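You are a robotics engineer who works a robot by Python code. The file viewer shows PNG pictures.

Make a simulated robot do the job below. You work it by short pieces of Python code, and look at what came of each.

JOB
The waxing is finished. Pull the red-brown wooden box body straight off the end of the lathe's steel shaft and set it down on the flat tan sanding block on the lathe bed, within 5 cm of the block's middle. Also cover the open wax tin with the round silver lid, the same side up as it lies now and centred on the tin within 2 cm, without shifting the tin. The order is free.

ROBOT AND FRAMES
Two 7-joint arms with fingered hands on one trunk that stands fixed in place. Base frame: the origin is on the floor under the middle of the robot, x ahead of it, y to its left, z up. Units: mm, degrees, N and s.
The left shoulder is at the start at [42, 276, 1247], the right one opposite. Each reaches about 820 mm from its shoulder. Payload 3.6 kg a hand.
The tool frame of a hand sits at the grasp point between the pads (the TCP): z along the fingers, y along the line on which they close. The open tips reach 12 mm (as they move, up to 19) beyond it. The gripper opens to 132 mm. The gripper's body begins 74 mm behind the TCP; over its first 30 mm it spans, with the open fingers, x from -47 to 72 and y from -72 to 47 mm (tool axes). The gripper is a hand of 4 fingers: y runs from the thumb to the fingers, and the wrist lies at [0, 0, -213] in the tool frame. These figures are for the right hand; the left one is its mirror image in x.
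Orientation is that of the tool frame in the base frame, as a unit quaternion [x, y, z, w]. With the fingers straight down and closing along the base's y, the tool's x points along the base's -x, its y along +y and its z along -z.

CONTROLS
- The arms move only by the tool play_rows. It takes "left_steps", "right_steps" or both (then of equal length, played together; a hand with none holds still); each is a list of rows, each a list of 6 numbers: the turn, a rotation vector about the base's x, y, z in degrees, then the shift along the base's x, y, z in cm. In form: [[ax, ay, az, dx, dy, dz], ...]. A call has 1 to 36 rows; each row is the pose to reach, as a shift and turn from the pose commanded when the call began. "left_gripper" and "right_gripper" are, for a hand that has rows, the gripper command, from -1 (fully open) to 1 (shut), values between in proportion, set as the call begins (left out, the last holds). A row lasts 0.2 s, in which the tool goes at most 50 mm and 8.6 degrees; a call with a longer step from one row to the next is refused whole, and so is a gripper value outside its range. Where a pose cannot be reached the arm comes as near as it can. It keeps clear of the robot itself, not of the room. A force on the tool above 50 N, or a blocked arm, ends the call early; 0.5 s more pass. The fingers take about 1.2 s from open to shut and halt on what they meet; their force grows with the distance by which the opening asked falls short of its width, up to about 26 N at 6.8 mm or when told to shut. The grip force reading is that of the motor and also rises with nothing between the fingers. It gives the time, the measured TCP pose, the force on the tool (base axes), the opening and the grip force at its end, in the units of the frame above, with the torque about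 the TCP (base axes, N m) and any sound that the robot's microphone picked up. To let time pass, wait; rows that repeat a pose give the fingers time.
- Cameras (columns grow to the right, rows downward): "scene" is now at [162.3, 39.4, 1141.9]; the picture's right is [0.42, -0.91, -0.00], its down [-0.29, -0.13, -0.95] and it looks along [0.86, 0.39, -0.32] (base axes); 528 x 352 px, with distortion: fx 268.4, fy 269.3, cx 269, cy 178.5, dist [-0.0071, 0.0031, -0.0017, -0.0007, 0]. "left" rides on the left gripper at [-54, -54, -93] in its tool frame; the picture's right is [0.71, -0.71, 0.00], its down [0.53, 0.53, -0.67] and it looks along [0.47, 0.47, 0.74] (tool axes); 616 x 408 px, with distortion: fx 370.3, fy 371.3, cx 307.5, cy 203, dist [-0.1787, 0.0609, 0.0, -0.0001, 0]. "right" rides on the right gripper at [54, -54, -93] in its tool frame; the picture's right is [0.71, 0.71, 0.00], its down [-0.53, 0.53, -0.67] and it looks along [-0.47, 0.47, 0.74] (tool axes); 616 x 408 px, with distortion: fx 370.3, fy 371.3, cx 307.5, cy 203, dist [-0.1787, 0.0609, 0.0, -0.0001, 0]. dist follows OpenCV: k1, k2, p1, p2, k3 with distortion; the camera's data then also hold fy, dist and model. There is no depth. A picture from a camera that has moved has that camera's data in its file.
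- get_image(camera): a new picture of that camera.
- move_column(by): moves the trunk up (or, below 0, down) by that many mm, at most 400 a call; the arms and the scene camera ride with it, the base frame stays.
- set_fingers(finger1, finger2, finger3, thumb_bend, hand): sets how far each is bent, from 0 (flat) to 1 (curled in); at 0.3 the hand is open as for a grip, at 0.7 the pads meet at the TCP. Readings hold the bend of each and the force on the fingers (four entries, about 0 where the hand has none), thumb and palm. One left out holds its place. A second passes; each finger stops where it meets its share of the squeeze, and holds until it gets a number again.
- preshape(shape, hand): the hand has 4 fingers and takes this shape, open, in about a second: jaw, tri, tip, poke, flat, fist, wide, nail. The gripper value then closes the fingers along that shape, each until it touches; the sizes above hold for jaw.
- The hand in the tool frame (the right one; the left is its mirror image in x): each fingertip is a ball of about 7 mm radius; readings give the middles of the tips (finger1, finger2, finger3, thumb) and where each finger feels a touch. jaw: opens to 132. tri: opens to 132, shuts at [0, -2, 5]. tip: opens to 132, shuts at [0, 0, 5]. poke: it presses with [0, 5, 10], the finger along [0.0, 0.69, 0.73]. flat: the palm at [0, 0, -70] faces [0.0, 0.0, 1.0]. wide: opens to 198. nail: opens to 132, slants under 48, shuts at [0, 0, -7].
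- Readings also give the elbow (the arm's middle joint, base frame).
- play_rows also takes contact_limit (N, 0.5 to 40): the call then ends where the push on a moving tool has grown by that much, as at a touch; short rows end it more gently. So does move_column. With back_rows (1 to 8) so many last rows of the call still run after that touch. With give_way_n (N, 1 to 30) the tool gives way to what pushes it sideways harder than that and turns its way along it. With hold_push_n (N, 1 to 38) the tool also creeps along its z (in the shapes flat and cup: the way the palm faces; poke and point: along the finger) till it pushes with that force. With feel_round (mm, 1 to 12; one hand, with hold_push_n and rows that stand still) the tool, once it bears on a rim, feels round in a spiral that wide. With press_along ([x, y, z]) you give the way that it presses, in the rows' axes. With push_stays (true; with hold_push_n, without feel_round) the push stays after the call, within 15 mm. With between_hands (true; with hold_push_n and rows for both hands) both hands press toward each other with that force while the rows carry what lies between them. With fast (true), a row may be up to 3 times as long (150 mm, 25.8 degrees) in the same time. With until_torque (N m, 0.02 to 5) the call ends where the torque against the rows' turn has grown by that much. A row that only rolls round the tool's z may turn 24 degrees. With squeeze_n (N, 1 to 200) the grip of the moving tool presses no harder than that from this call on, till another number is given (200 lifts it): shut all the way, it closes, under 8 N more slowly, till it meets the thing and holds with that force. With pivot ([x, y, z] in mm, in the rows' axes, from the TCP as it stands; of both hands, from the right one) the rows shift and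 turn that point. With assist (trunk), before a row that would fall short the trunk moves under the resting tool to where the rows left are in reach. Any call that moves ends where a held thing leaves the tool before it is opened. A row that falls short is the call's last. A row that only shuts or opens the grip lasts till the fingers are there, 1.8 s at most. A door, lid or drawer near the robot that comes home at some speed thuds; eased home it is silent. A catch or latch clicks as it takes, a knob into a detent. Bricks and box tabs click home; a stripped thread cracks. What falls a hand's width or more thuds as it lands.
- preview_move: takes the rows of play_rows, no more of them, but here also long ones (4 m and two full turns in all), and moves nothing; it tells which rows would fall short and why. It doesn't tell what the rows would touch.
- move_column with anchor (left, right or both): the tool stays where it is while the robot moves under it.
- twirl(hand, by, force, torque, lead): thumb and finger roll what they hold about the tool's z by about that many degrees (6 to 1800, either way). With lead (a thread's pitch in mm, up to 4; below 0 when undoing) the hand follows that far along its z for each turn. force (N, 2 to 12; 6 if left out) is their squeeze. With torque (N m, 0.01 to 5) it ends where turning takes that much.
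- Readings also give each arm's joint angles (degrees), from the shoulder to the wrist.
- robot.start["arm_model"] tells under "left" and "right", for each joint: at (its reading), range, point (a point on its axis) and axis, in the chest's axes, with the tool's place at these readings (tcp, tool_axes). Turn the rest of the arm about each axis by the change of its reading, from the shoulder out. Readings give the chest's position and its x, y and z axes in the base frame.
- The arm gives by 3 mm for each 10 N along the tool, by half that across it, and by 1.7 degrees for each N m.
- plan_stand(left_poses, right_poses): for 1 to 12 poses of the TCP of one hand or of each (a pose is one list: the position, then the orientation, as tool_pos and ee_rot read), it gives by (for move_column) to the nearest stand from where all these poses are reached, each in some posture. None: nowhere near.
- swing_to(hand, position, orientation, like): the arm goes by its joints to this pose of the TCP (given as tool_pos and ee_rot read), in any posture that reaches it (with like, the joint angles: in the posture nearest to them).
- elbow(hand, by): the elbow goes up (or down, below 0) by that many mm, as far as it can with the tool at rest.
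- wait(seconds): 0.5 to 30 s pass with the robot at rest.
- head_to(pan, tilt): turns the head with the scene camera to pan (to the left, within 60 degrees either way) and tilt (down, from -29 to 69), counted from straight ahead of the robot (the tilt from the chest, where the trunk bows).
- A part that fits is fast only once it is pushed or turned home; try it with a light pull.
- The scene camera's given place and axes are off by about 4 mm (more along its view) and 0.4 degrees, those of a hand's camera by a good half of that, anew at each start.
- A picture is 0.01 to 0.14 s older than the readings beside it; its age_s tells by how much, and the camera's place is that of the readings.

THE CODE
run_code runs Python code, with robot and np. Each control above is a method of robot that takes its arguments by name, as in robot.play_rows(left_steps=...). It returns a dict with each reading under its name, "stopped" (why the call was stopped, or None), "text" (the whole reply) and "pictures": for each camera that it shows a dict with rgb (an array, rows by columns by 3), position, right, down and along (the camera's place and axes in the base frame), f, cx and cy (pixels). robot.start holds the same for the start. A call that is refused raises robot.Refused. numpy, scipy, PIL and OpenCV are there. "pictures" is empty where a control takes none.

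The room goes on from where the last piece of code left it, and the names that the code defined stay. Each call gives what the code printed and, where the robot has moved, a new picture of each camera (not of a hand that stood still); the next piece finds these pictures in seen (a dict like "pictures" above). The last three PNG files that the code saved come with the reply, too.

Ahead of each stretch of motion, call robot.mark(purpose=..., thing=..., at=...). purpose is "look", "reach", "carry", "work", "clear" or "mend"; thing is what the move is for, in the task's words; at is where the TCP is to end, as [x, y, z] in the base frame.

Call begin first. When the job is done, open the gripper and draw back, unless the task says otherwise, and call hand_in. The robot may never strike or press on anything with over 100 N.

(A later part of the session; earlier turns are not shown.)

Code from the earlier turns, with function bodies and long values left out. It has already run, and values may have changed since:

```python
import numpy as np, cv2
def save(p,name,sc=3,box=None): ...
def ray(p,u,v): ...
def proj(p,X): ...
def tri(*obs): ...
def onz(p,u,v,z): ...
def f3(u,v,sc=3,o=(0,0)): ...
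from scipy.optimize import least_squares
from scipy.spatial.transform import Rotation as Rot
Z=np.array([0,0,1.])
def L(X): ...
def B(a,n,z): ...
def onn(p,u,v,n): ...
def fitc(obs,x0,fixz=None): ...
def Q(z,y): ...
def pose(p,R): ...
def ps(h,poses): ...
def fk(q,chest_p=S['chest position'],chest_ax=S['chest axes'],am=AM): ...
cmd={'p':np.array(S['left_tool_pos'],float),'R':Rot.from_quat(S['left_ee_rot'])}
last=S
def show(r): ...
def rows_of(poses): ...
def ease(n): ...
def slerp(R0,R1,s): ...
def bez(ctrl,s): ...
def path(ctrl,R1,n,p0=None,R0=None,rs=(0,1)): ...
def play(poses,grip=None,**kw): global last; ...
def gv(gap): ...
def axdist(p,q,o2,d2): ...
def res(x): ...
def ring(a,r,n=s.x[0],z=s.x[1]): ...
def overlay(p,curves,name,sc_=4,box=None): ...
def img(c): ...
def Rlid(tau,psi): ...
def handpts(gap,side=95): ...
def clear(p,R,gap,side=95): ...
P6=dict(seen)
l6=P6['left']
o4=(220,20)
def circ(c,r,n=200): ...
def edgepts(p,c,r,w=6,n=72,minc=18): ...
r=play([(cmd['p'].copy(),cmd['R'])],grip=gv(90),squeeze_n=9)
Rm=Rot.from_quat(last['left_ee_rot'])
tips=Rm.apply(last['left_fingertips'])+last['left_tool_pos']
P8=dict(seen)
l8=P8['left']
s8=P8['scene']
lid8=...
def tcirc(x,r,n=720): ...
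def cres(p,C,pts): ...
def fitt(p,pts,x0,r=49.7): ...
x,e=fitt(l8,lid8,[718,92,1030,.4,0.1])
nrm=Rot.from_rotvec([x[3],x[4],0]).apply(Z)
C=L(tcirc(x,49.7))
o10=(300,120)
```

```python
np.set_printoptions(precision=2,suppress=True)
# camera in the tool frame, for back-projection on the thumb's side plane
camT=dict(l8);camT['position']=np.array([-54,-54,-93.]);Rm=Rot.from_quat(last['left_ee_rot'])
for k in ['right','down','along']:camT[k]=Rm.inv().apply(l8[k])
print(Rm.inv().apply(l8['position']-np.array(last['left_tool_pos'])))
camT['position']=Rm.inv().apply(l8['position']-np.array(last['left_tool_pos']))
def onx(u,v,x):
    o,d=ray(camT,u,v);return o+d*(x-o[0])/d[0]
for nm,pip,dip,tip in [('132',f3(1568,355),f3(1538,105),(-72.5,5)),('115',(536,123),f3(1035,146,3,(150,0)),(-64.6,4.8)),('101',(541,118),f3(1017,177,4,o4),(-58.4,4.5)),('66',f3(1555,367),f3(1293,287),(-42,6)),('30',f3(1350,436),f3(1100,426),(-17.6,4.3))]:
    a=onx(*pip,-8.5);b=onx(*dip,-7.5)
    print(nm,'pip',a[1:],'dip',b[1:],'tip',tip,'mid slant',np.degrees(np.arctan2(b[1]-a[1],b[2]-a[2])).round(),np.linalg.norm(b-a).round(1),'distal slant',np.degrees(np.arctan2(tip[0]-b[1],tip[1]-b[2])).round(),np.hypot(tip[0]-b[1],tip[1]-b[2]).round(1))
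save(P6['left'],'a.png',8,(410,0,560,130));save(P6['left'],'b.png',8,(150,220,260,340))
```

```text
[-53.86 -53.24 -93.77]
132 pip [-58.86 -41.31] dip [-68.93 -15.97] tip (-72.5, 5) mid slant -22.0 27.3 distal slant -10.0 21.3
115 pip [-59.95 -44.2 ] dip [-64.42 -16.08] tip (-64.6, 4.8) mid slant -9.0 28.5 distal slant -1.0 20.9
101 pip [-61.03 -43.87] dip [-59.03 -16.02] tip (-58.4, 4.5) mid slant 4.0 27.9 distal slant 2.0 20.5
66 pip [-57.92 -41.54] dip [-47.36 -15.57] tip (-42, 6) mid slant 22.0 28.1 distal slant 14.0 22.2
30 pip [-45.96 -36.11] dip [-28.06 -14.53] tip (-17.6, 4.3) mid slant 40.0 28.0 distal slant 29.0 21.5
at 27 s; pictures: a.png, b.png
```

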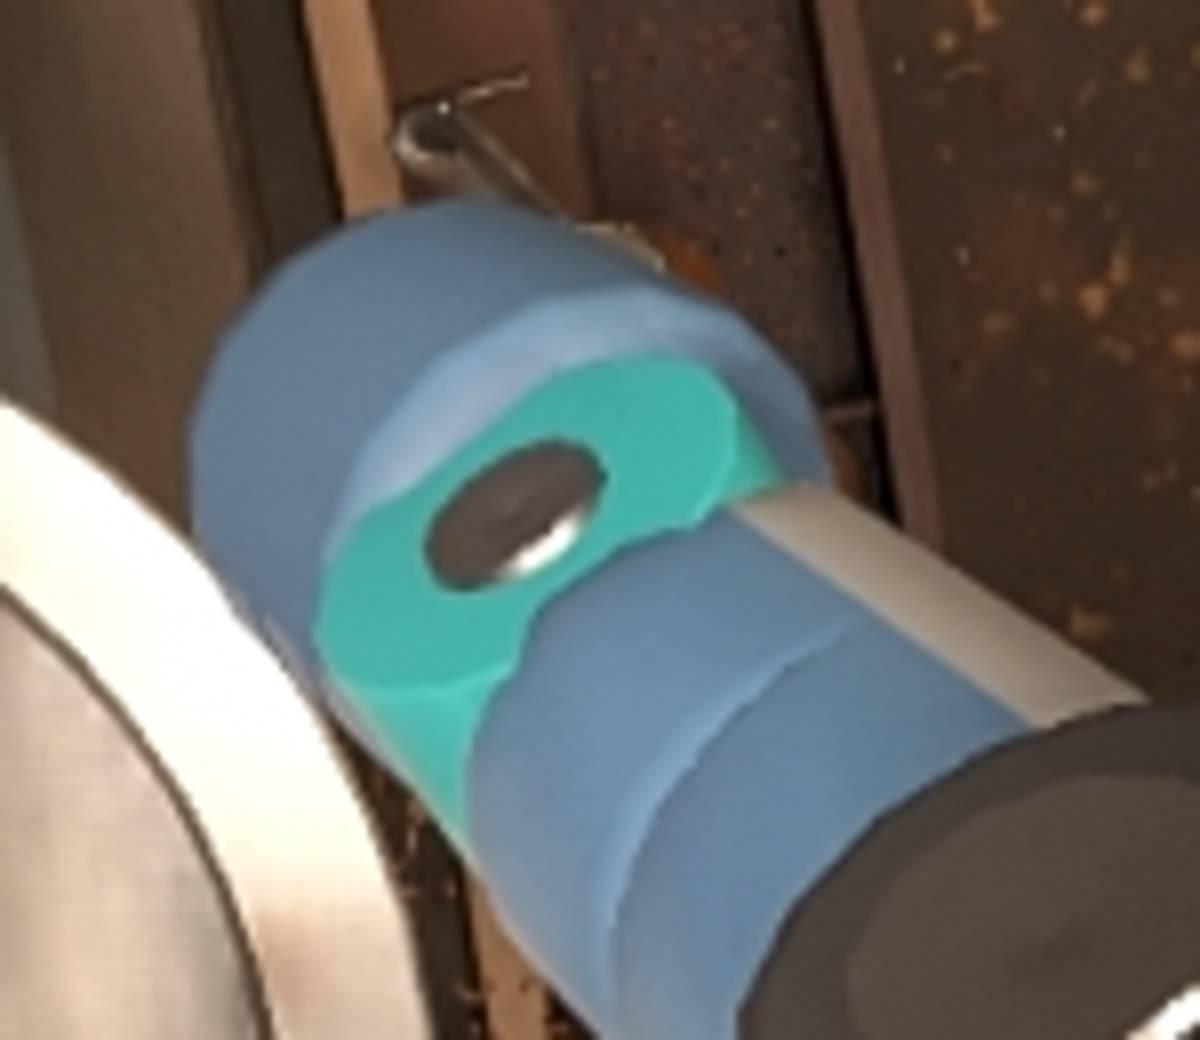

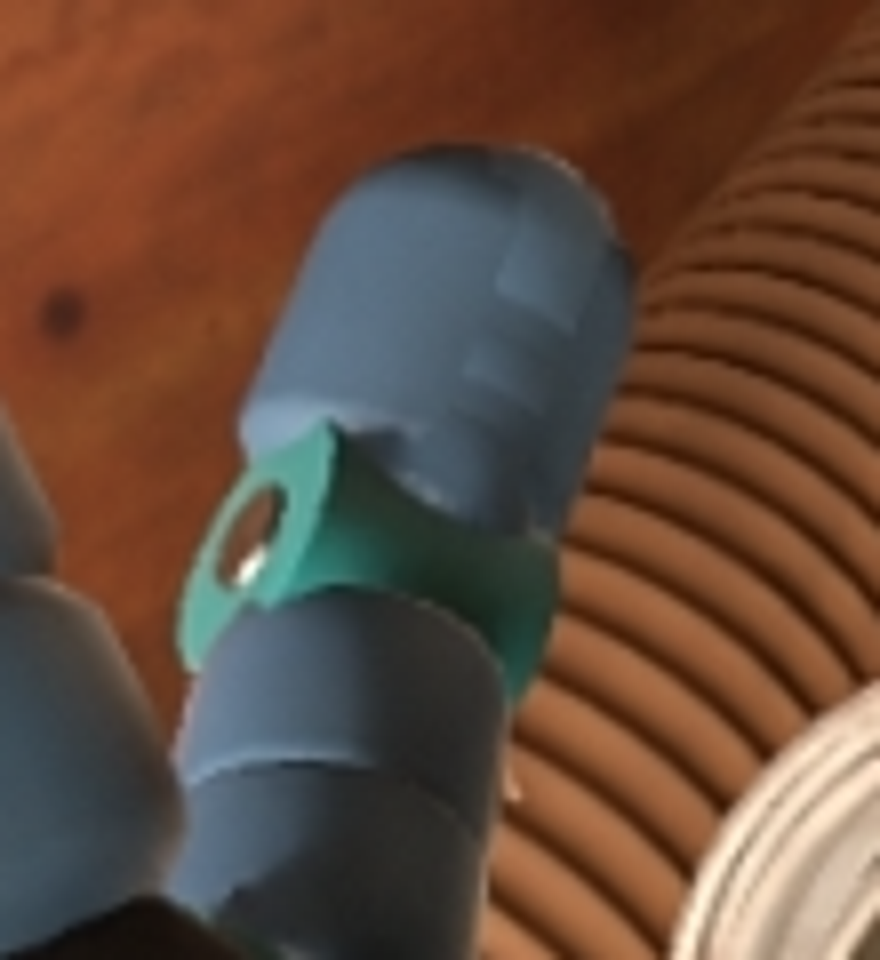

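```python
np.set_printoptions(precision=1,suppress=True)
robot.mark(purpose='mend',thing='round silver lid',at=list(map(float,cmd['p'])))
r=play([(cmd['p'].copy(),cmd['R'])],grip=gv(124))
print([l for l in r['text'].split('\n') if 'sound' in l or 'bend' in l])
```

```text
stopped None t 28.5
  tool_pos [715.0, 82.1, 1015.7]
  ee_rot [0.158, 0.945, -0.048, 0.282]
  contact_force [0.8, -0.5, -0.6]
  wrist_torque [-0.01, -0.01, -0.02]
  finger_gap 122.3
  grasp_force 0.0
  fingertips [[-96.5, -0.1, -9.2], [-0.5, 67.7, 4.9], [96.2, -0.1, -8.9], [0.6, -68.9, 4.3]]
  finger forces [0.0, 0.0, 0.0, 0.0, 0.1, 0.1]
  joint angles [87.7, 19.9, -81.8, 39.6, -96.0, 51.2, -68.1]
  elbow [355.1, 268.5, 1228.8]
  lathe [ 447.5  563.6 1015.7] err [ 0.3 -0.4 -0.6] F lathe [ 0.9  0.2 -0.6]
['left_bend: [0.06, 0.33, 0.04, 0.33]', 'right_bend: [0.3, 0.3, 0.3, 0.3]']
at 29 s; pictures: scene, left
```

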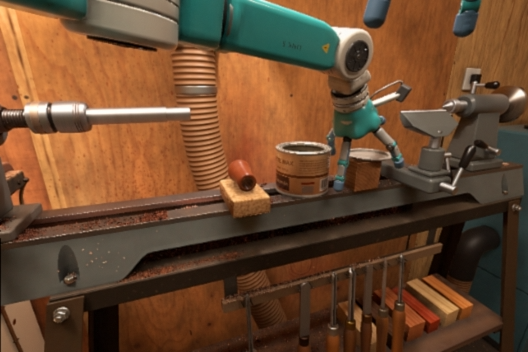

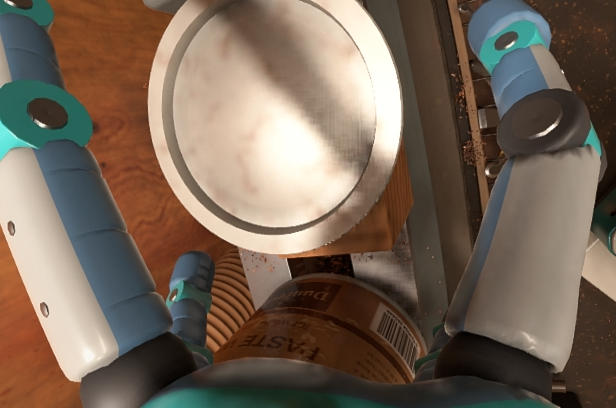

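```python
P9=dict(seen);l9=P9['left'];s9=P9['scene']
save(l9,'a.png',4,(130,0,450,330));save(s9,'b.png',10,(300,120,420,205))
pts=[(148,105),(152,65),(165,28),(183,3),(365,8),(390,45),(402,95),(399,150),(380,200),(340,240),(290,254),(240,247),(195,218),(163,170)]
x,e=fitc([(l9,pts)],[745,85,1013,49.7],1012.8);print(x,e,L(x[:3]))
e9=edgepts(l9,np.r_[x[:2],1012.8],x[3],w=5,n=100);e9=[q for q in e9 if q[1]>3]
x,e=fitt(l9,e9,[x[0],x[1],1013,0.01,0.01]);print(L(x[:3]),np.degrees(x[3:]),e,len(e9))
```

```text
[ 743.4   75.8 1008.5   50.1] 0.751399611431491 [ 472.1  579.3 1008.5]
[ 471.9  579.6 1013.2] [-0.5 -0. ] 0.8659865275364 68
at 29 s; pictures: a.png, b.png
```

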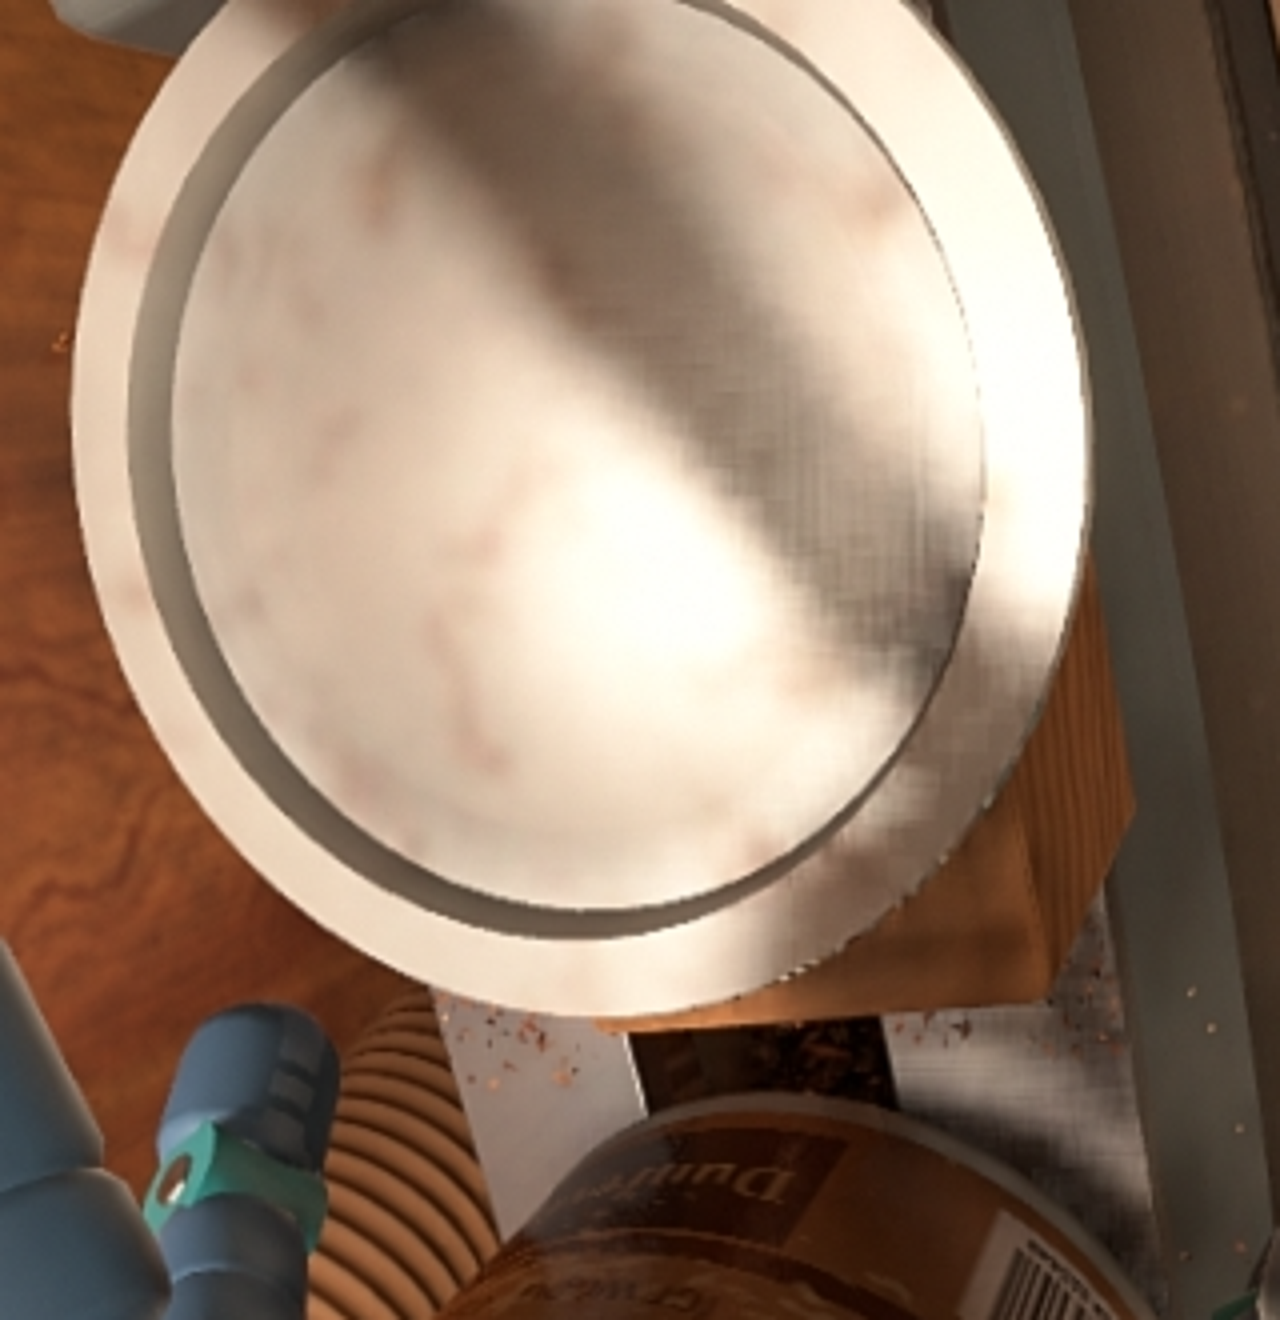

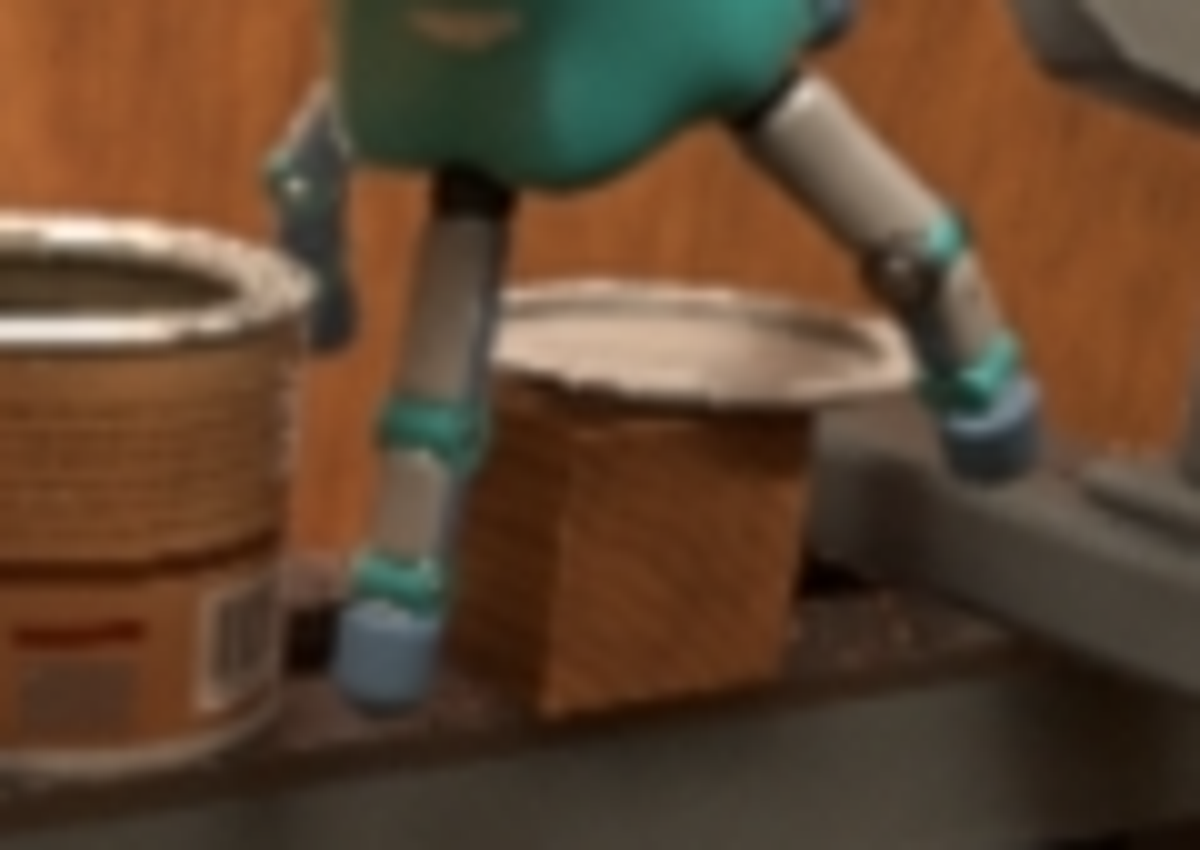

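```python
for y in (57.5,67.7):
    out=[]
    for b in (-10,0,10,20,30,40):
        t=np.array([0,y,5.]);q=t-12*np.array([0,-np.sin(np.radians(b)),np.cos(np.radians(b))])
        uv=proj(camT,[q,t]);d=uv[1]-uv[0];out.append((b,round(np.degrees(np.arctan2(d[0],-d[1])))))
    print(y,out)
def capsule(y,b,sgn,r=7,ln=16):
    t=np.array([0,sgn*y,5.]);u=np.array([0,-sgn*np.sin(np.radians(b)),np.cos(np.radians(b))]);ex=np.array([1.,0,0]);ey=np.cross(u,ex)
    a=np.linspace(0,2*np.pi,40)
    return [t-u*l+r*(np.outer(np.cos(a),ex)+np.outer(np.sin(a),ey)) for l in (0,ln)]+[np.array([t+u*r,t-u*30])]
c6=dict(camT);c6['rgb']=l6['rgb']
overlay(c6,capsule(57.5,15,1,ln=10),'a.png',8,(150,220,260,340));overlay(c6,capsule(58.2,15,-1,ln=10),'b.png',8,(410,0,560,130))
lidc=B(472,579.5,1012.8)
for tau in [34,36,38,40,42]:
    R=Rlid(tau,28);g=lidc-R.as_matrix()[:,2]*5
    print(tau,clear(g,R,112),clear(g,R,100,88),robot.preview_move(left_steps=rows_of([(g,R),(g+Z*30,R)]))['text'][:330].split('left finger')[0])
```

```text
57.5 [(-10, 7), (0, 13), (10, 18), (20, 23), (30, 26), (40, 30)]
67.7 [(-10, 9), (0, 15), (10, 19), (20, 23), (30, 26), (40, 30)]
34 {'tin': 24, 'box': 167, 'shaft': 277, 'cube': 12, 'bed': 10, 'blk': 156} {'tin': 25, 'box': 169, 'shaft': 277, 'cube': 8, 'bed': 13, 'blk': 160} left hand would fall short: row 1, 2 (row 1: the arm is stretched; short by 6.0 mm and 0.0 degrees; the last pose is in reach with the trunk moved by -50.0 mm; with assist the robot looks for a place from which the rows are in reach)

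36 {'tin': 25, 'box': 168, 'shaft': 276, 'cube': 12, 'bed': 7, 'blk': 157} {'tin': 25, 'box': 168, 'shaft': 276, 'cube': 7, 'bed': 11, 'blk': 160} every row is in reach

38 {'tin': 25, 'box': 169, 'shaft': 275, 'cube': 10, 'bed': 4, 'blk': 158} {'tin': 25, 'box': 169, 'shaft': 275, 'cube': 5, 'bed': 8, 'blk': 160} every row is in reach

40 {'tin': 25, 'box': 169, 'shaft': 274, 'cube': 9, 'bed': 1, 'blk': 159} {'tin': 25, 'box': 169, 'shaft': 274, 'cube': 4, 'bed': 5, 'blk': 160} every row is in reach

42 {'tin': 25, 'box': 169, 'shaft': 273, 'cube': 7, 'bed': -2, 'blk': 159} {'tin': 25, 'box': 169, 'shaft': 273, 'cube': 2, 'bed': 3, 'blk': 160} every row is in reach
at 29 s; pictures: scene, a.png, b.png
```

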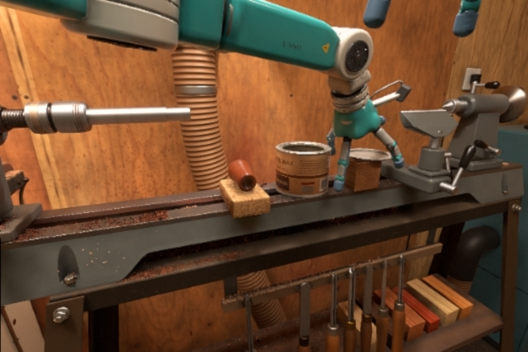

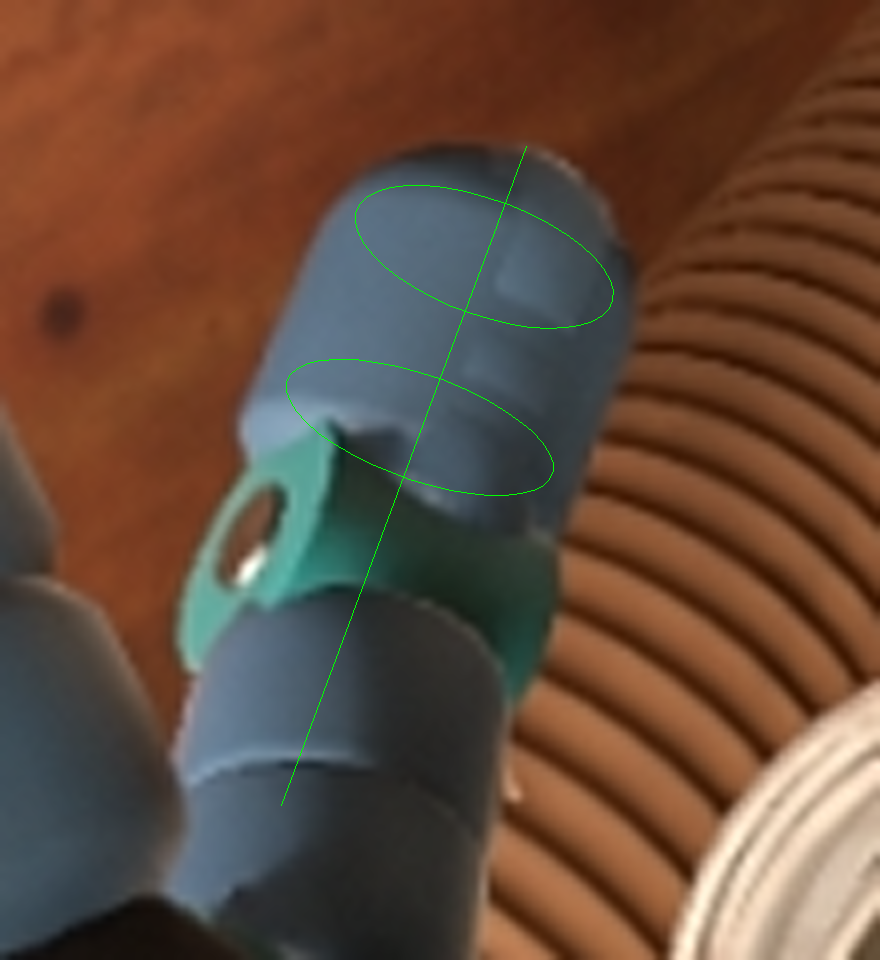

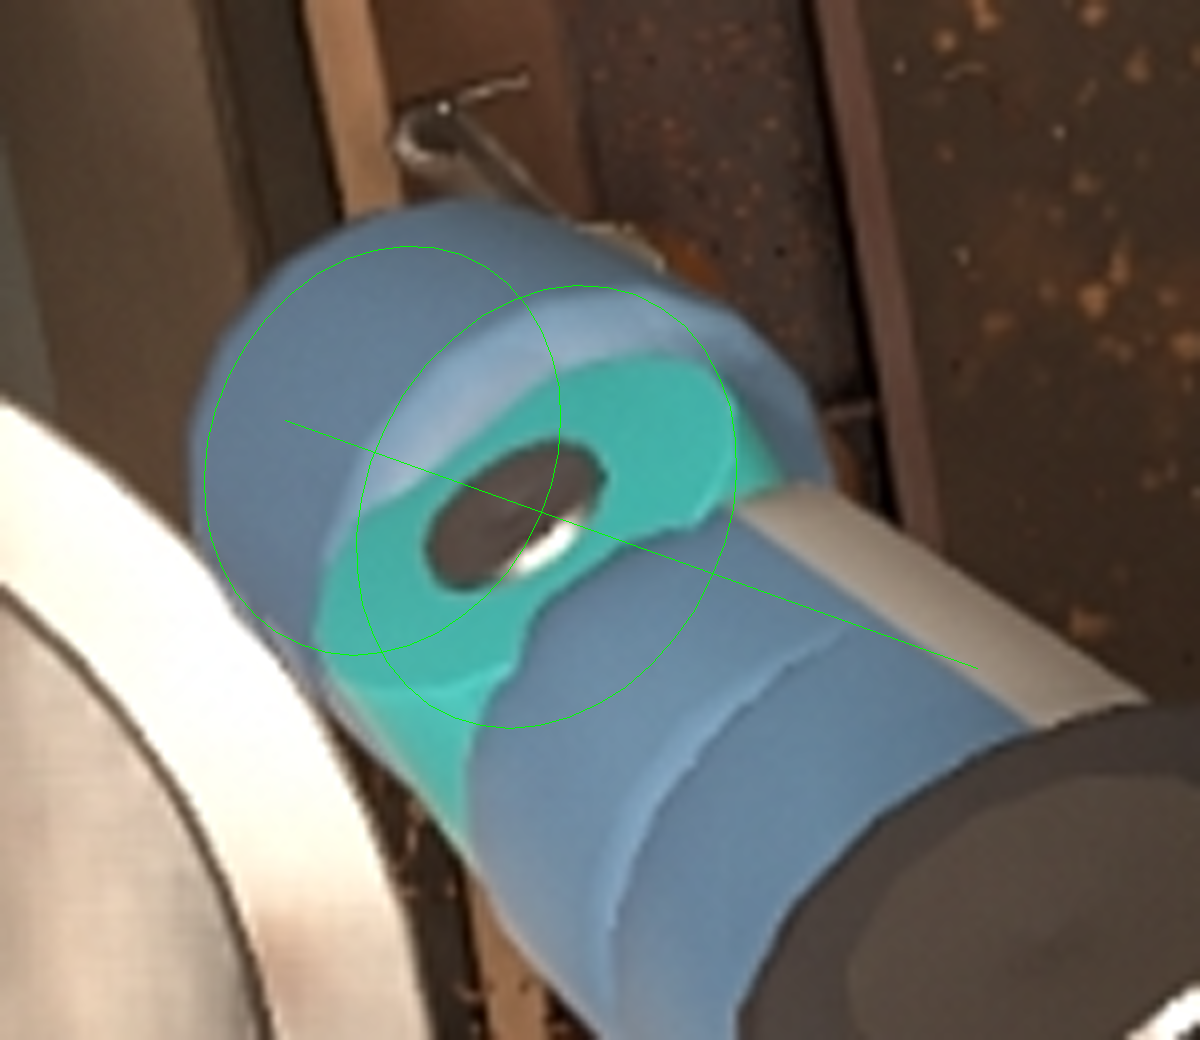

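```python
Rl2=Rlid(37,29);zt2=Rl2.as_matrix()[:,2]
g2=B(472,579.5,1014.2)-zt2*5.2
print(clear(g2,Rl2,112))
robot.mark(purpose='mend',thing='round silver lid',at=list(map(float,g2)))
r=play(path([g2],Rl2,6)+[(g2,Rl2)],grip=gv(112),squeeze_n=3)
def tipsw():
    Rm=Rot.from_quat(last['left_ee_rot']);t=Rm.apply(last['left_fingertips'])+last['left_tool_pos'];print('tips',L(t),'mid',L((t[1]+t[3])/2));return t
tips=tipsw()
```

```text
{'tin': 26, 'box': 169, 'shaft': 276, 'cube': 11, 'bed': 7, 'blk': 159}
stopped None t 30.2
  tool_pos [740.8, 76.1, 1018.2]
  ee_rot [0.132, 0.939, -0.044, 0.314]
  contact_force [0.7, -1.0, 0.5]
  wrist_torque [-0.02, -0.01, -0.01]
  finger_gap 110.4
  grasp_force 0.1
  fingertips [[-93.5, -0.4, -8.3], [0.4, 62.2, 5.0], [94.5, -1.1, -7.8], [-0.7, -61.7, 5.6]]
  finger forces [0.0, 0.1, 0.1, 0.0, 0.1, 0.1]
  joint angles [88.3, 11.5, -80.1, 23.2, -94.8, 47.7, -73.7]
  elbow [348.2, 221.9, 1220.4]
  lathe [ 470.   577.6 1018.2] err [ 0.3 -0.8 -0.2] F lathe [ 1.2 -0.2  0.5]
tips [[ 531.2  611.1 1081.1]
 [ 442.2  633.3 1014. ]
 [ 400.4  537.8  967.6]
 [ 503.4  525.6 1014.1]] mid [ 472.8  579.5 1014.1]
at 30 s; pictures: scene, left
```

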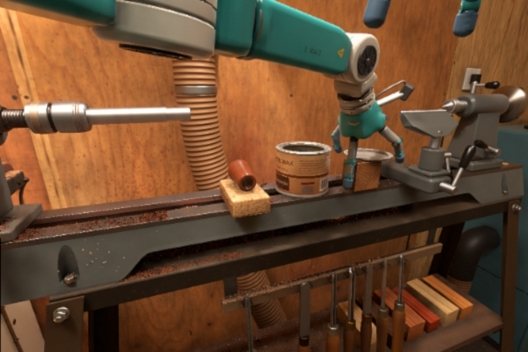

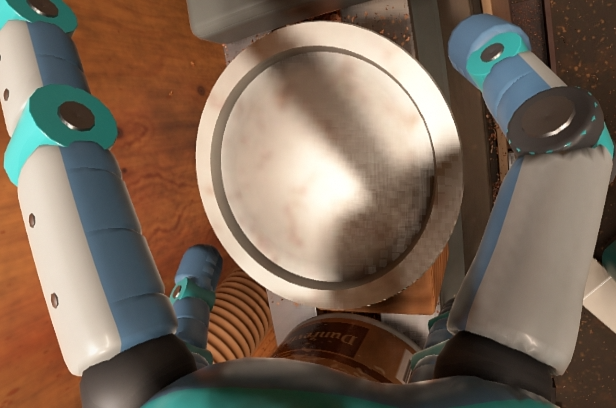

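```python
P10=dict(seen);l10=P10['left'];s10=P10['scene']
e10=edgepts(l10,lidc,49.7,w=8,n=100)
x,e=fitc([(l10,e10),(l9,e9)],[743,76,1013,49.7]);print('2 views',L(x[:3]),x[3],e)
x,e=fitt(l10,e10,[743,76,1013,0.01,0.01]);print('this view',L(x[:3]),np.degrees(x[3:]),e,len(e10))
print(last['left_bend'])
im=np.asarray(s10['rgb']).astype(np.uint8)
overlay(s10,[circ(B(472,579.5,1012.8),49.7)]+[t+7*(np.outer(np.cos(np.linspace(0,6.3,30)),s10['right'])+np.outer(np.sin(np.linspace(0,6.3,30)),s10['down'])) for t in tips],'a.png',12,(315,125,420,200))
save(s10,'b.png',12,(315,125,420,200))
```

```text
2 views [ 472.1  580.9 1011.1] 50.678640674405116 0.8418979746553857
this view [ 472.2  579.8 1013.9] [-0.8  0. ] 0.6283920815642111 81
[0.07, 0.36, 0.07, 0.36]
at 30 s; pictures: a.png, b.png
```

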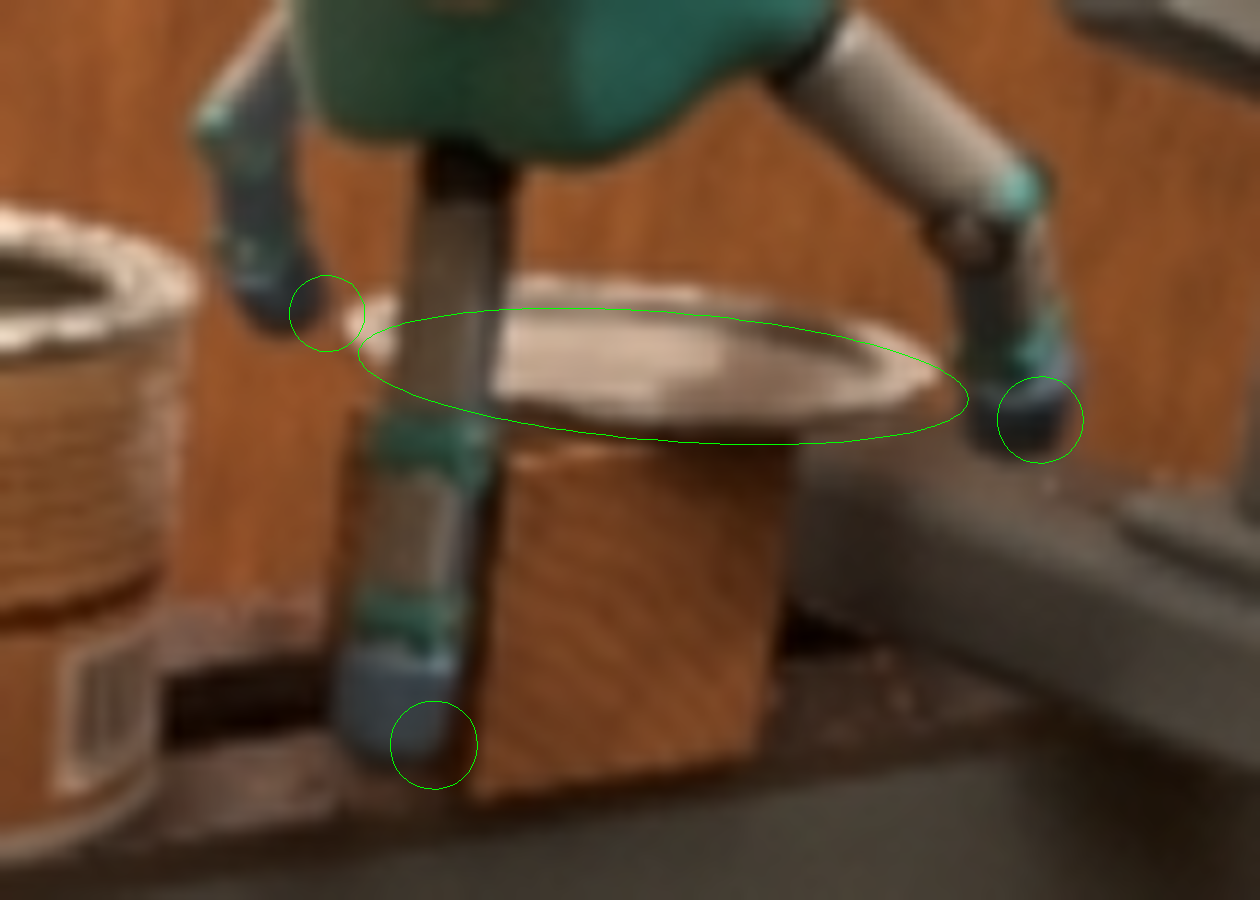

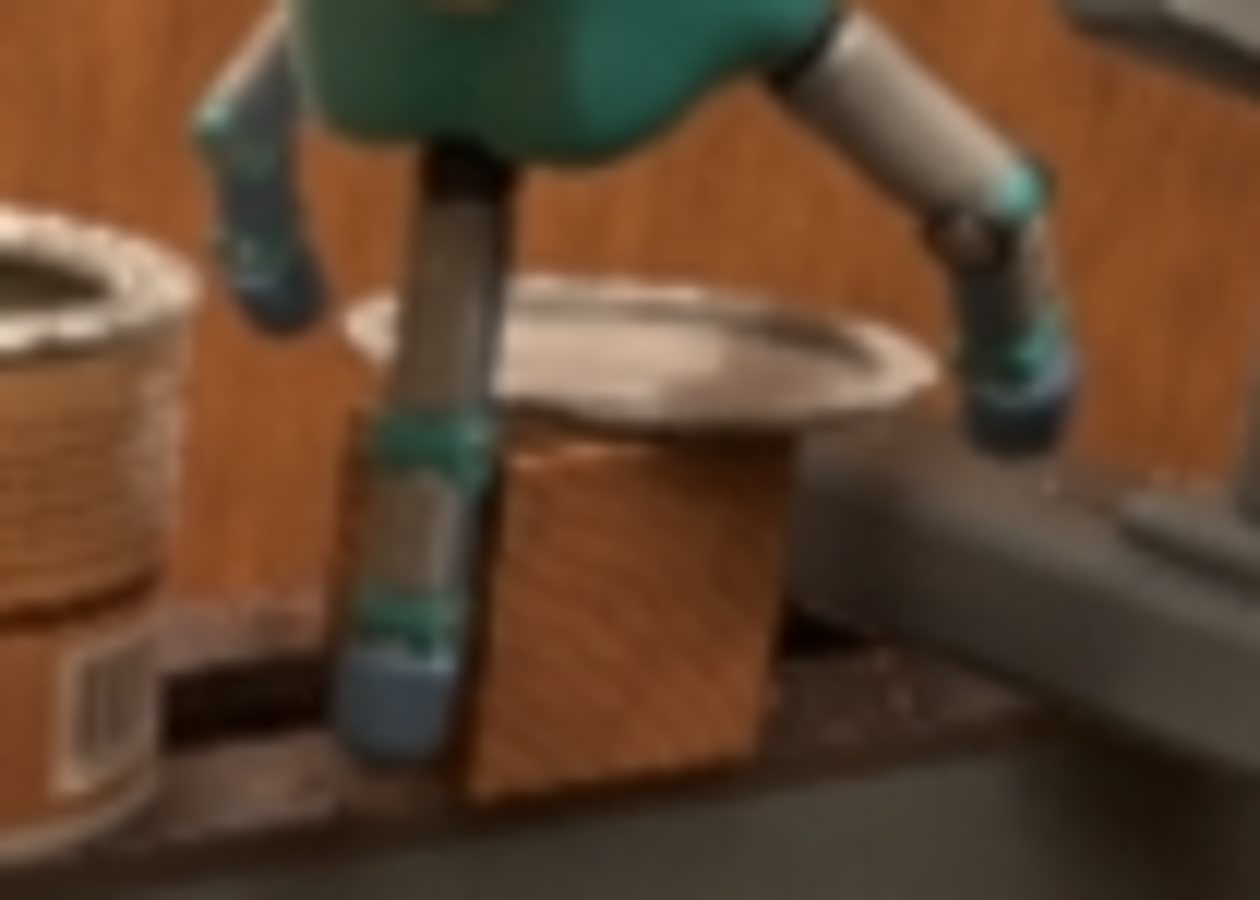

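```python
r=robot.set_fingers(finger2=0.415,thumb_bend=0.415,hand='left');last=r;show(r);tips=tipsw();print(r['left_bend'])
print([l for l in r['text'].split('\n') if 'touch' in l or 'sound' in l])
i=robot.get_image(camera='left')['pictures']['left'];s=robot.get_image(camera='scene')['pictures']['scene']
e11=edgepts(i,lidc,49.7,w=10,n=100);x,e=fitt(i,e11,[743,76,1013,0.01,0.01]);print('lid',L(x[:3]),np.degrees(x[3:]),e,len(e11))
save(s,'b.png',12,(315,125,420,200))
```

```text
stopped None t 31.5
  tool_pos [740.9, 76.4, 1018.1]
  ee_rot [0.132, 0.939, -0.044, 0.314]
  contact_force [0.2, -0.8, -0.9]
  wrist_torque [0.0, 0.01, 0.01]
  finger_gap 97.4
  grasp_force 0.0
  fingertips [[-93.5, -0.4, -8.3], [-0.1, 58.0, 6.4], [94.4, 0.1, -6.7], [0.1, -59.4, 6.3]]
  finger forces [0.0, 0.0, 0.0, 0.1, 0.0, 0.1]
  joint angles [88.2, 11.6, -80.2, 23.3, -94.9, 47.7, -73.6]
  elbow [348.5, 221.6, 1218.1]
  lathe [ 469.9  577.9 1018.1] err [ 0.4 -0.5 -0.3] F lathe [ 0.7 -0.4 -0.9]
tips [[ 531.   611.4 1081. ]
 [ 445.2  630.6 1013.1]
 [ 400.3  539.5  966.7]
 [ 501.9  527.8 1013. ]] mid [ 473.6  579.2 1013. ]
[0.07, 0.39, 0.07, 0.38]
[]
lid [ 472.2  579.7 1014.2] [-1.   0.3] 1.0422115436526713 75
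at 31 s; pictures: scene, left, b.png
```

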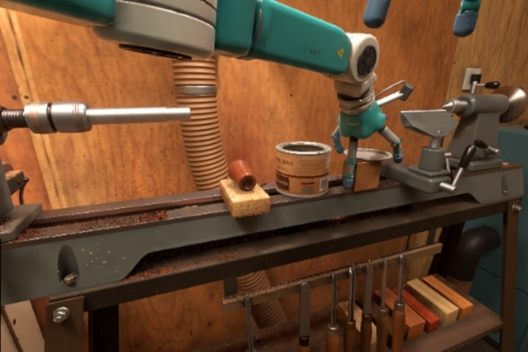

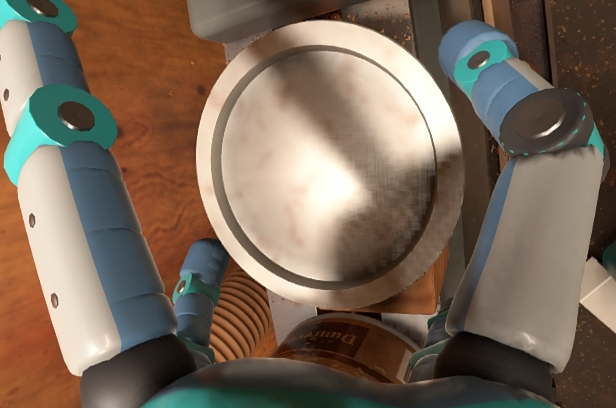

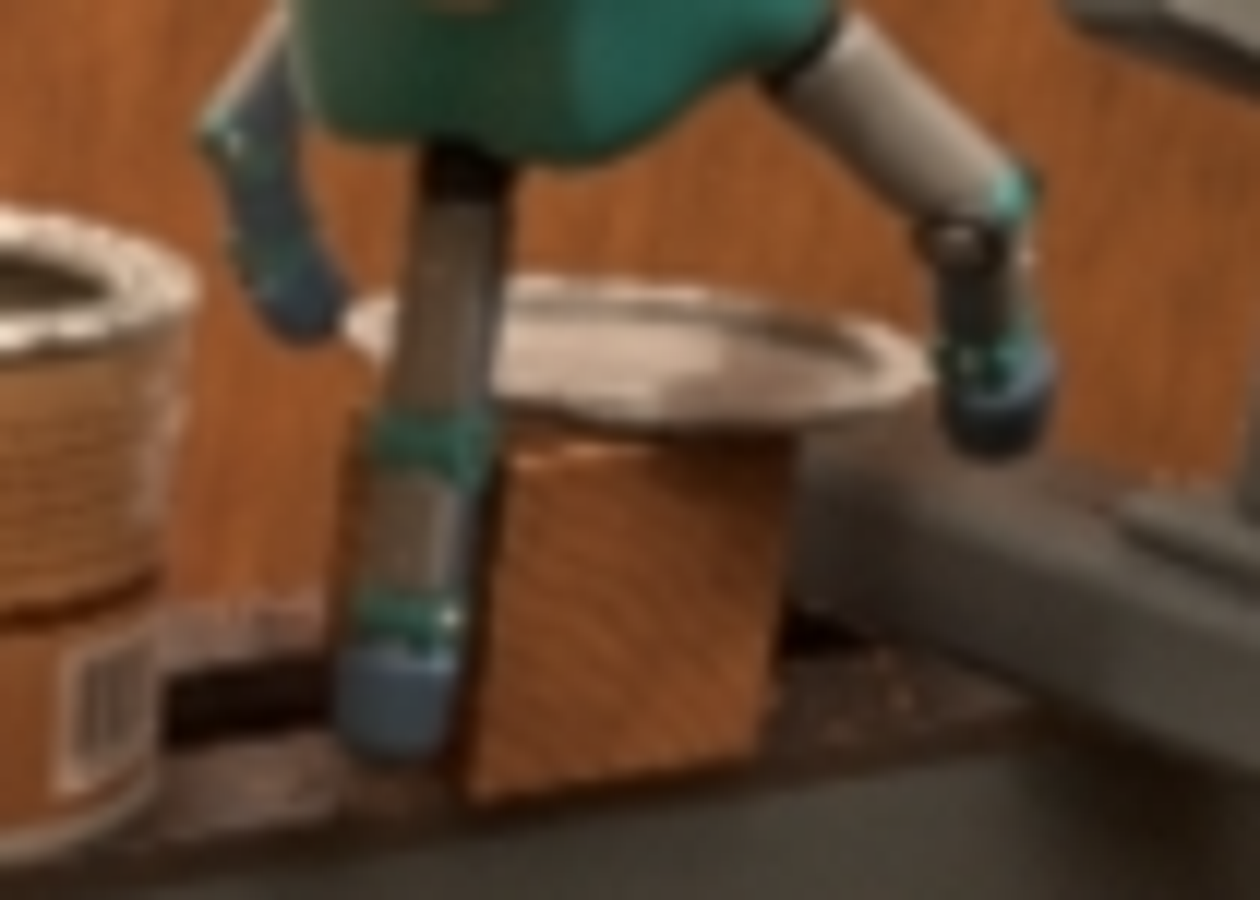

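```python
r=play([(cmd['p']+np.array([-.6,.2,1.2]),cmd['R'])])
r=robot.set_fingers(finger2=0.45,thumb_bend=0.455,hand='left');last=r;show(r);tips=tipsw();print(r['left_bend'])
print([l for l in r['text'].split('\n') if 'touch' in l or 'sound' in l])
def lidnow(guess=None):
    i=robot.get_image(camera='left')['pictures']['left']
    Rm=Rot.from_quat(last['left_ee_rot']);c=np.array(last['left_tool_pos'])+Rm.apply([0,0,5.5]) if guess is None else guess
    e11=[q for q in edgepts(i,c,49.7,w=10,n=100) if q[1]>3];x,e=fitt(i,e11,[*c,0.01,0.01])
    for _ in range(2):
        rr=np.abs(cres(i,tcirc(x,49.7),e11));e11=[q for q,d in zip(e11,rr) if d<max(1.,2*np.median(rr))];x,e=fitt(i,e11,x)
    print('lid',L(x[:3]),'tilt',np.degrees(x[3:]),'in tool',Rm.inv().apply(x[:3]-last['left_tool_pos']),round(e,2),len(e11));return x,i
x,i=lidnow()
s=robot.get_image(camera='scene')['pictures']['scene'];save(s,'b.png',12,(315,125,420,200))
```

```text
stopped None t 32.2
  tool_pos [740.1, 77.0, 1019.9]
  ee_rot [0.132, 0.939, -0.044, 0.314]
  contact_force [-0.1, 0.1, 0.5]
  wrist_torque [0.0, -0.03, 0.01]
  finger_gap 97.5
  grasp_force 0.0
  fingertips [[-93.5, -0.4, -8.3], [-0.2, 57.2, 6.4], [94.4, 0.1, -6.7], [0.1, -59.4, 6.3]]
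  finger forces [0.0, 0.0, 0.0, 0.1, 0.0, 0.1]
  joint angles [88.3, 12.0, -80.3, 24.0, -95.0, 47.8, -73.2]
  elbow [348.4, 223.0, 1219.7]
  lathe [ 468.9  577.8 1019.9] err [ 0.2 -0.1  0.3] F lathe [-0.1 -0.   0.5]
stopped None t 33.3
  tool_pos [740.0, 76.9, 1019.8]
  ee_rot [0.132, 0.939, -0.044, 0.314]
  contact_force [-0.1, -1.1, -0.1]
  wrist_torque [0.01, 0.02, 0.02]
  finger_gap 94.5
  grasp_force 1.6
  fingertips [[-95.3, 0.1, -7.7], [-0.1, 54.4, 4.7], [94.4, 0.1, -6.7], [0.2, -54.0, 6.1]]
  finger forces [0.1, 1.9, 0.0, 0.0, 2.0, 0.0]
  joint angles [88.3, 12.0, -80.3, 24.0, -95.0, 47.8, -73.2]
  elbow [348.4, 223.0, 1219.7]
  lathe [ 468.9  577.6 1019.8] err [ 0.1 -0.2  0.2] F lathe [ 0.7 -0.8 -0.1]
tips [[ 531.4  612.4 1083.3]
 [ 445.1  626.6 1016.1]
 [ 399.3  539.2  968.4]
 [ 498.1  532.1 1014.8]] mid [ 471.6  579.4 1015.5]
[0.06, 0.41, 0.07, 0.41]
['left_touch: [-, [0.4, 48.7, 5.3], -, [0.1, -49.2, 4.8]]']
lid [ 470.4  580.9 1012.5] tilt [-0.4 -0.2] in tool [2.1 2.1 7.6] 0.3 66
at 33 s; pictures: scene, b.png
```

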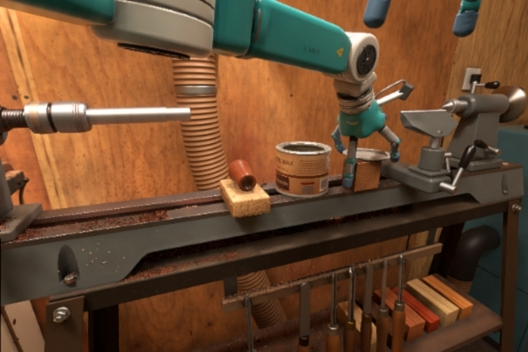

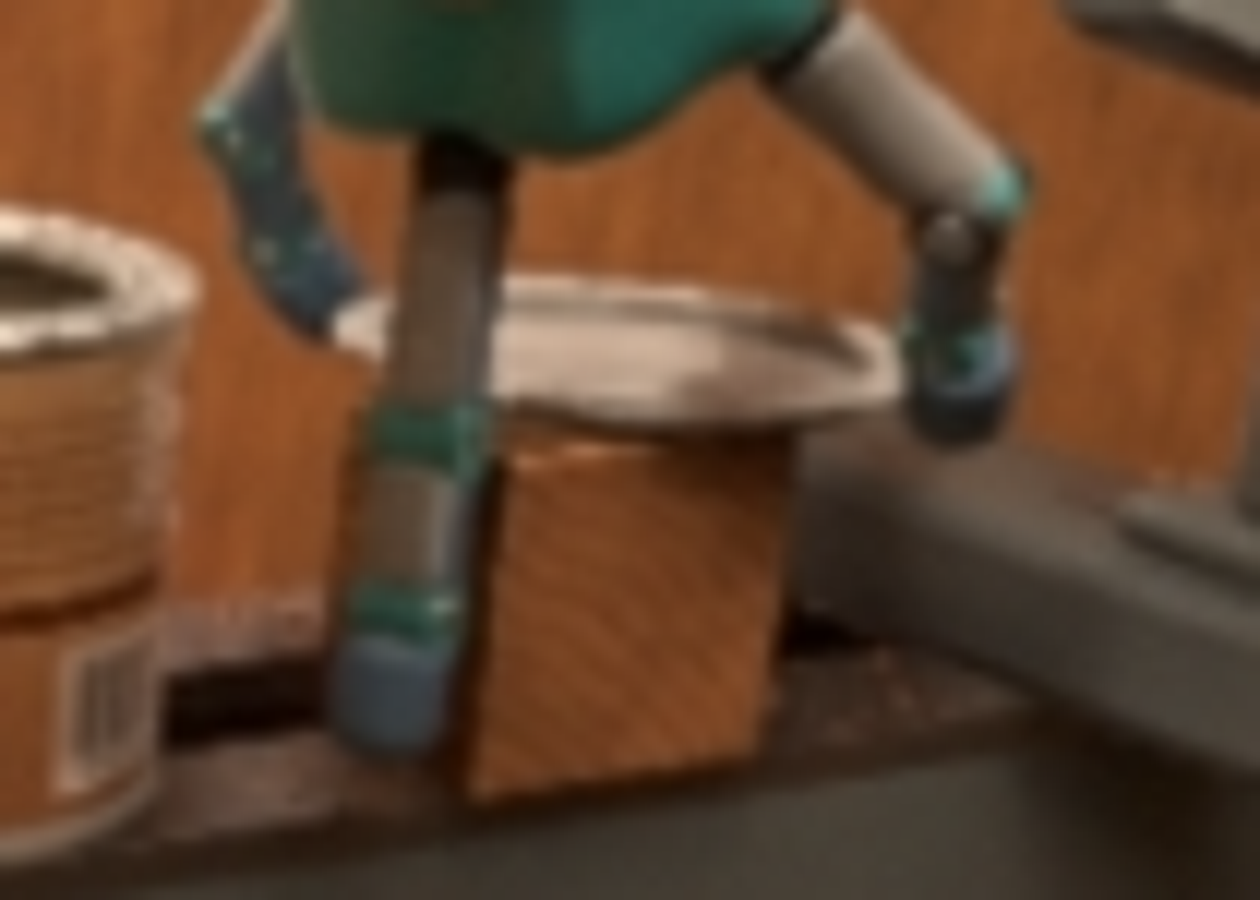

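```python
def gfor(c,R): return np.array(c)-R.apply([0,0,5.2])
tin_t=B(331.5,601.5,1036)
Rt=Rlid(37,52)
robot.mark(purpose='carry',thing='round silver lid',at=list(map(float,gfor(tin_t+Z*7,Rt))))
p0=cmd['p']
r=play(path([p0+Z*10,p0+B(-17,-8,18)],Rl2,6))
print([l for l in r['text'].split('\n') if 'touch' in l or 'sound' in l])
x,i=lidnow()
```

```text
stopped None t 34.9
  tool_pos [722.2, 83.2, 1037.2]
  ee_rot [0.132, 0.939, -0.044, 0.314]
  contact_force [0.2, -0.3, -0.3]
  wrist_torque [0.0, 0.03, -0.03]
  finger_gap 94.4
  grasp_force 2.4
  fingertips [[-95.3, 0.1, -7.7], [-0.1, 54.4, 4.7], [94.4, 0.1, -6.7], [0.2, -54.0, 6.1]]
  finger forces [0.1, 1.8, 0.1, 0.1, 1.9, 0.0]
  joint angles [89.5, 21.9, -83.6, 43.5, -99.5, 49.3, -60.2]
  elbow [358.1, 270.3, 1239.7]
  lathe [ 451.8  569.5 1037.2] err [-0.  -0.2 -0.4] F lathe [ 0.4 -0.1 -0.3]
['left_touch: [-, [-0.3, 48.5, 5.8], -, [0.1, -48.2, 5.7]]']
lid [ 454.1  572.5 1031.3] tilt [0.3 0.6] in tool [0.8 1.5 6.8] 0.25 67
at 35 s; pictures: scene, left
```

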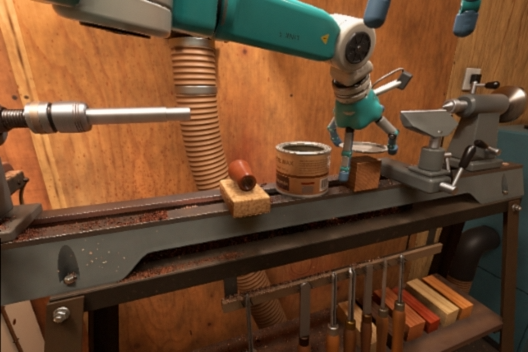

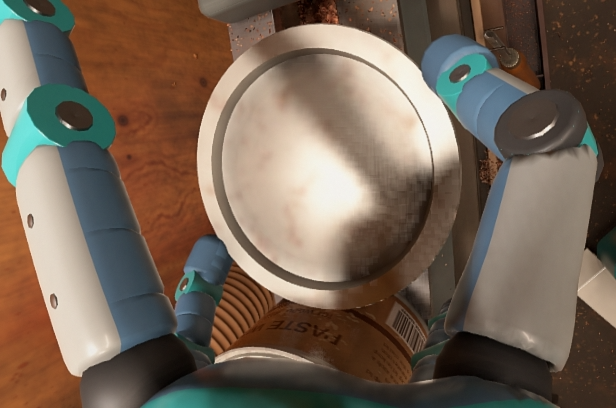

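```python
Rt=Rlid(37,55)
hv=gfor(tin_t+Z*24,Rt);p0=cmd['p']
pp=path([p0+B(-5,-6,40),hv+B(25,-22,22),hv],Rt,14,rs=(0,.9))
ok=True
for p,R in pp:
    c=L(p+R.apply([0,0,5.2]));cl=clear(p,R,98);print(c,round(np.hypot(*(c[:2]-[331.5,601.5]))),cl)
print(robot.preview_move(left_steps=rows_of(pp))['text'][:100])
print(clear(gfor(tin_t+Z*7,Rt),Rt,112))
```

```text
[ 454.2  571.  1034.9] 126 {'tin': 21, 'box': 152, 'shaft': 259, 'cube': 22, 'bed': 30, 'blk': 141}
[ 453.   570.5 1039.1] 125 {'tin': 22, 'box': 152, 'shaft': 258, 'cube': 25, 'bed': 34, 'blk': 141}
[ 449.8  570.1 1045.4] 122 {'tin': 23, 'box': 150, 'shaft': 256, 'cube': 30, 'bed': 41, 'blk': 140}
[ 443.2  570.1 1052.7] 116 {'tin': 23, 'box': 146, 'shaft': 249, 'cube': 37, 'bed': 49, 'blk': 136}
[ 432.5  570.9 1059.8] 106 {'tin': 19, 'box': 138, 'shaft': 239, 'cube': 45, 'bed': 56, 'blk': 130}
[ 417.9  572.8 1065.9] 91 {'tin': 19, 'box': 127, 'shaft': 225, 'cube': 50, 'bed': 63, 'blk': 120}
[ 400.5  576.  1069.9] 74 {'tin': 17, 'box': 113, 'shaft': 208, 'cube': 53, 'bed': 67, 'blk': 108}
[ 382.3  580.1 1071.7] 55 {'tin': 16, 'box': 98, 'shaft': 190, 'cube': 54, 'bed': 68, 'blk': 95}
[ 365.6  585.  1071.3] 38 {'tin': 16, 'box': 85, 'shaft': 174, 'cube': 54, 'bed': 67, 'blk': 83}
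[ 351.8  590.  1069.2] 23 {'tin': 17, 'box': 74, 'shaft': 159, 'cube': 55, 'bed': 64, 'blk': 73}
[ 341.9  594.6 1066.1] 12 {'tin': 18, 'box': 66, 'shaft': 149, 'cube': 56, 'bed': 61, 'blk': 65}
[ 335.7  598.3 1063. ] 5 {'tin': 18, 'box': 59, 'shaft': 143, 'cube': 56, 'bed': 57, 'blk': 58}
[ 332.5  600.7 1060.8] 1 {'tin': 16, 'box': 56, 'shaft': 140, 'cube': 56, 'bed': 54, 'blk': 55}
[ 331.5  601.5 1060. ] 0 {'tin': 15, 'box': 55, 'shaft': 139, 'cube': 56, 'bed': 53, 'blk': 53}
every row is in reach
left fingertips at the last pose, as now bent (base frame): [[727.0, 203.0, 11
{'tin': 1, 'box': 55, 'shaft': 137, 'cube': 39, 'bed': 37, 'blk': 46}
at 35 s; pictures: scene
```

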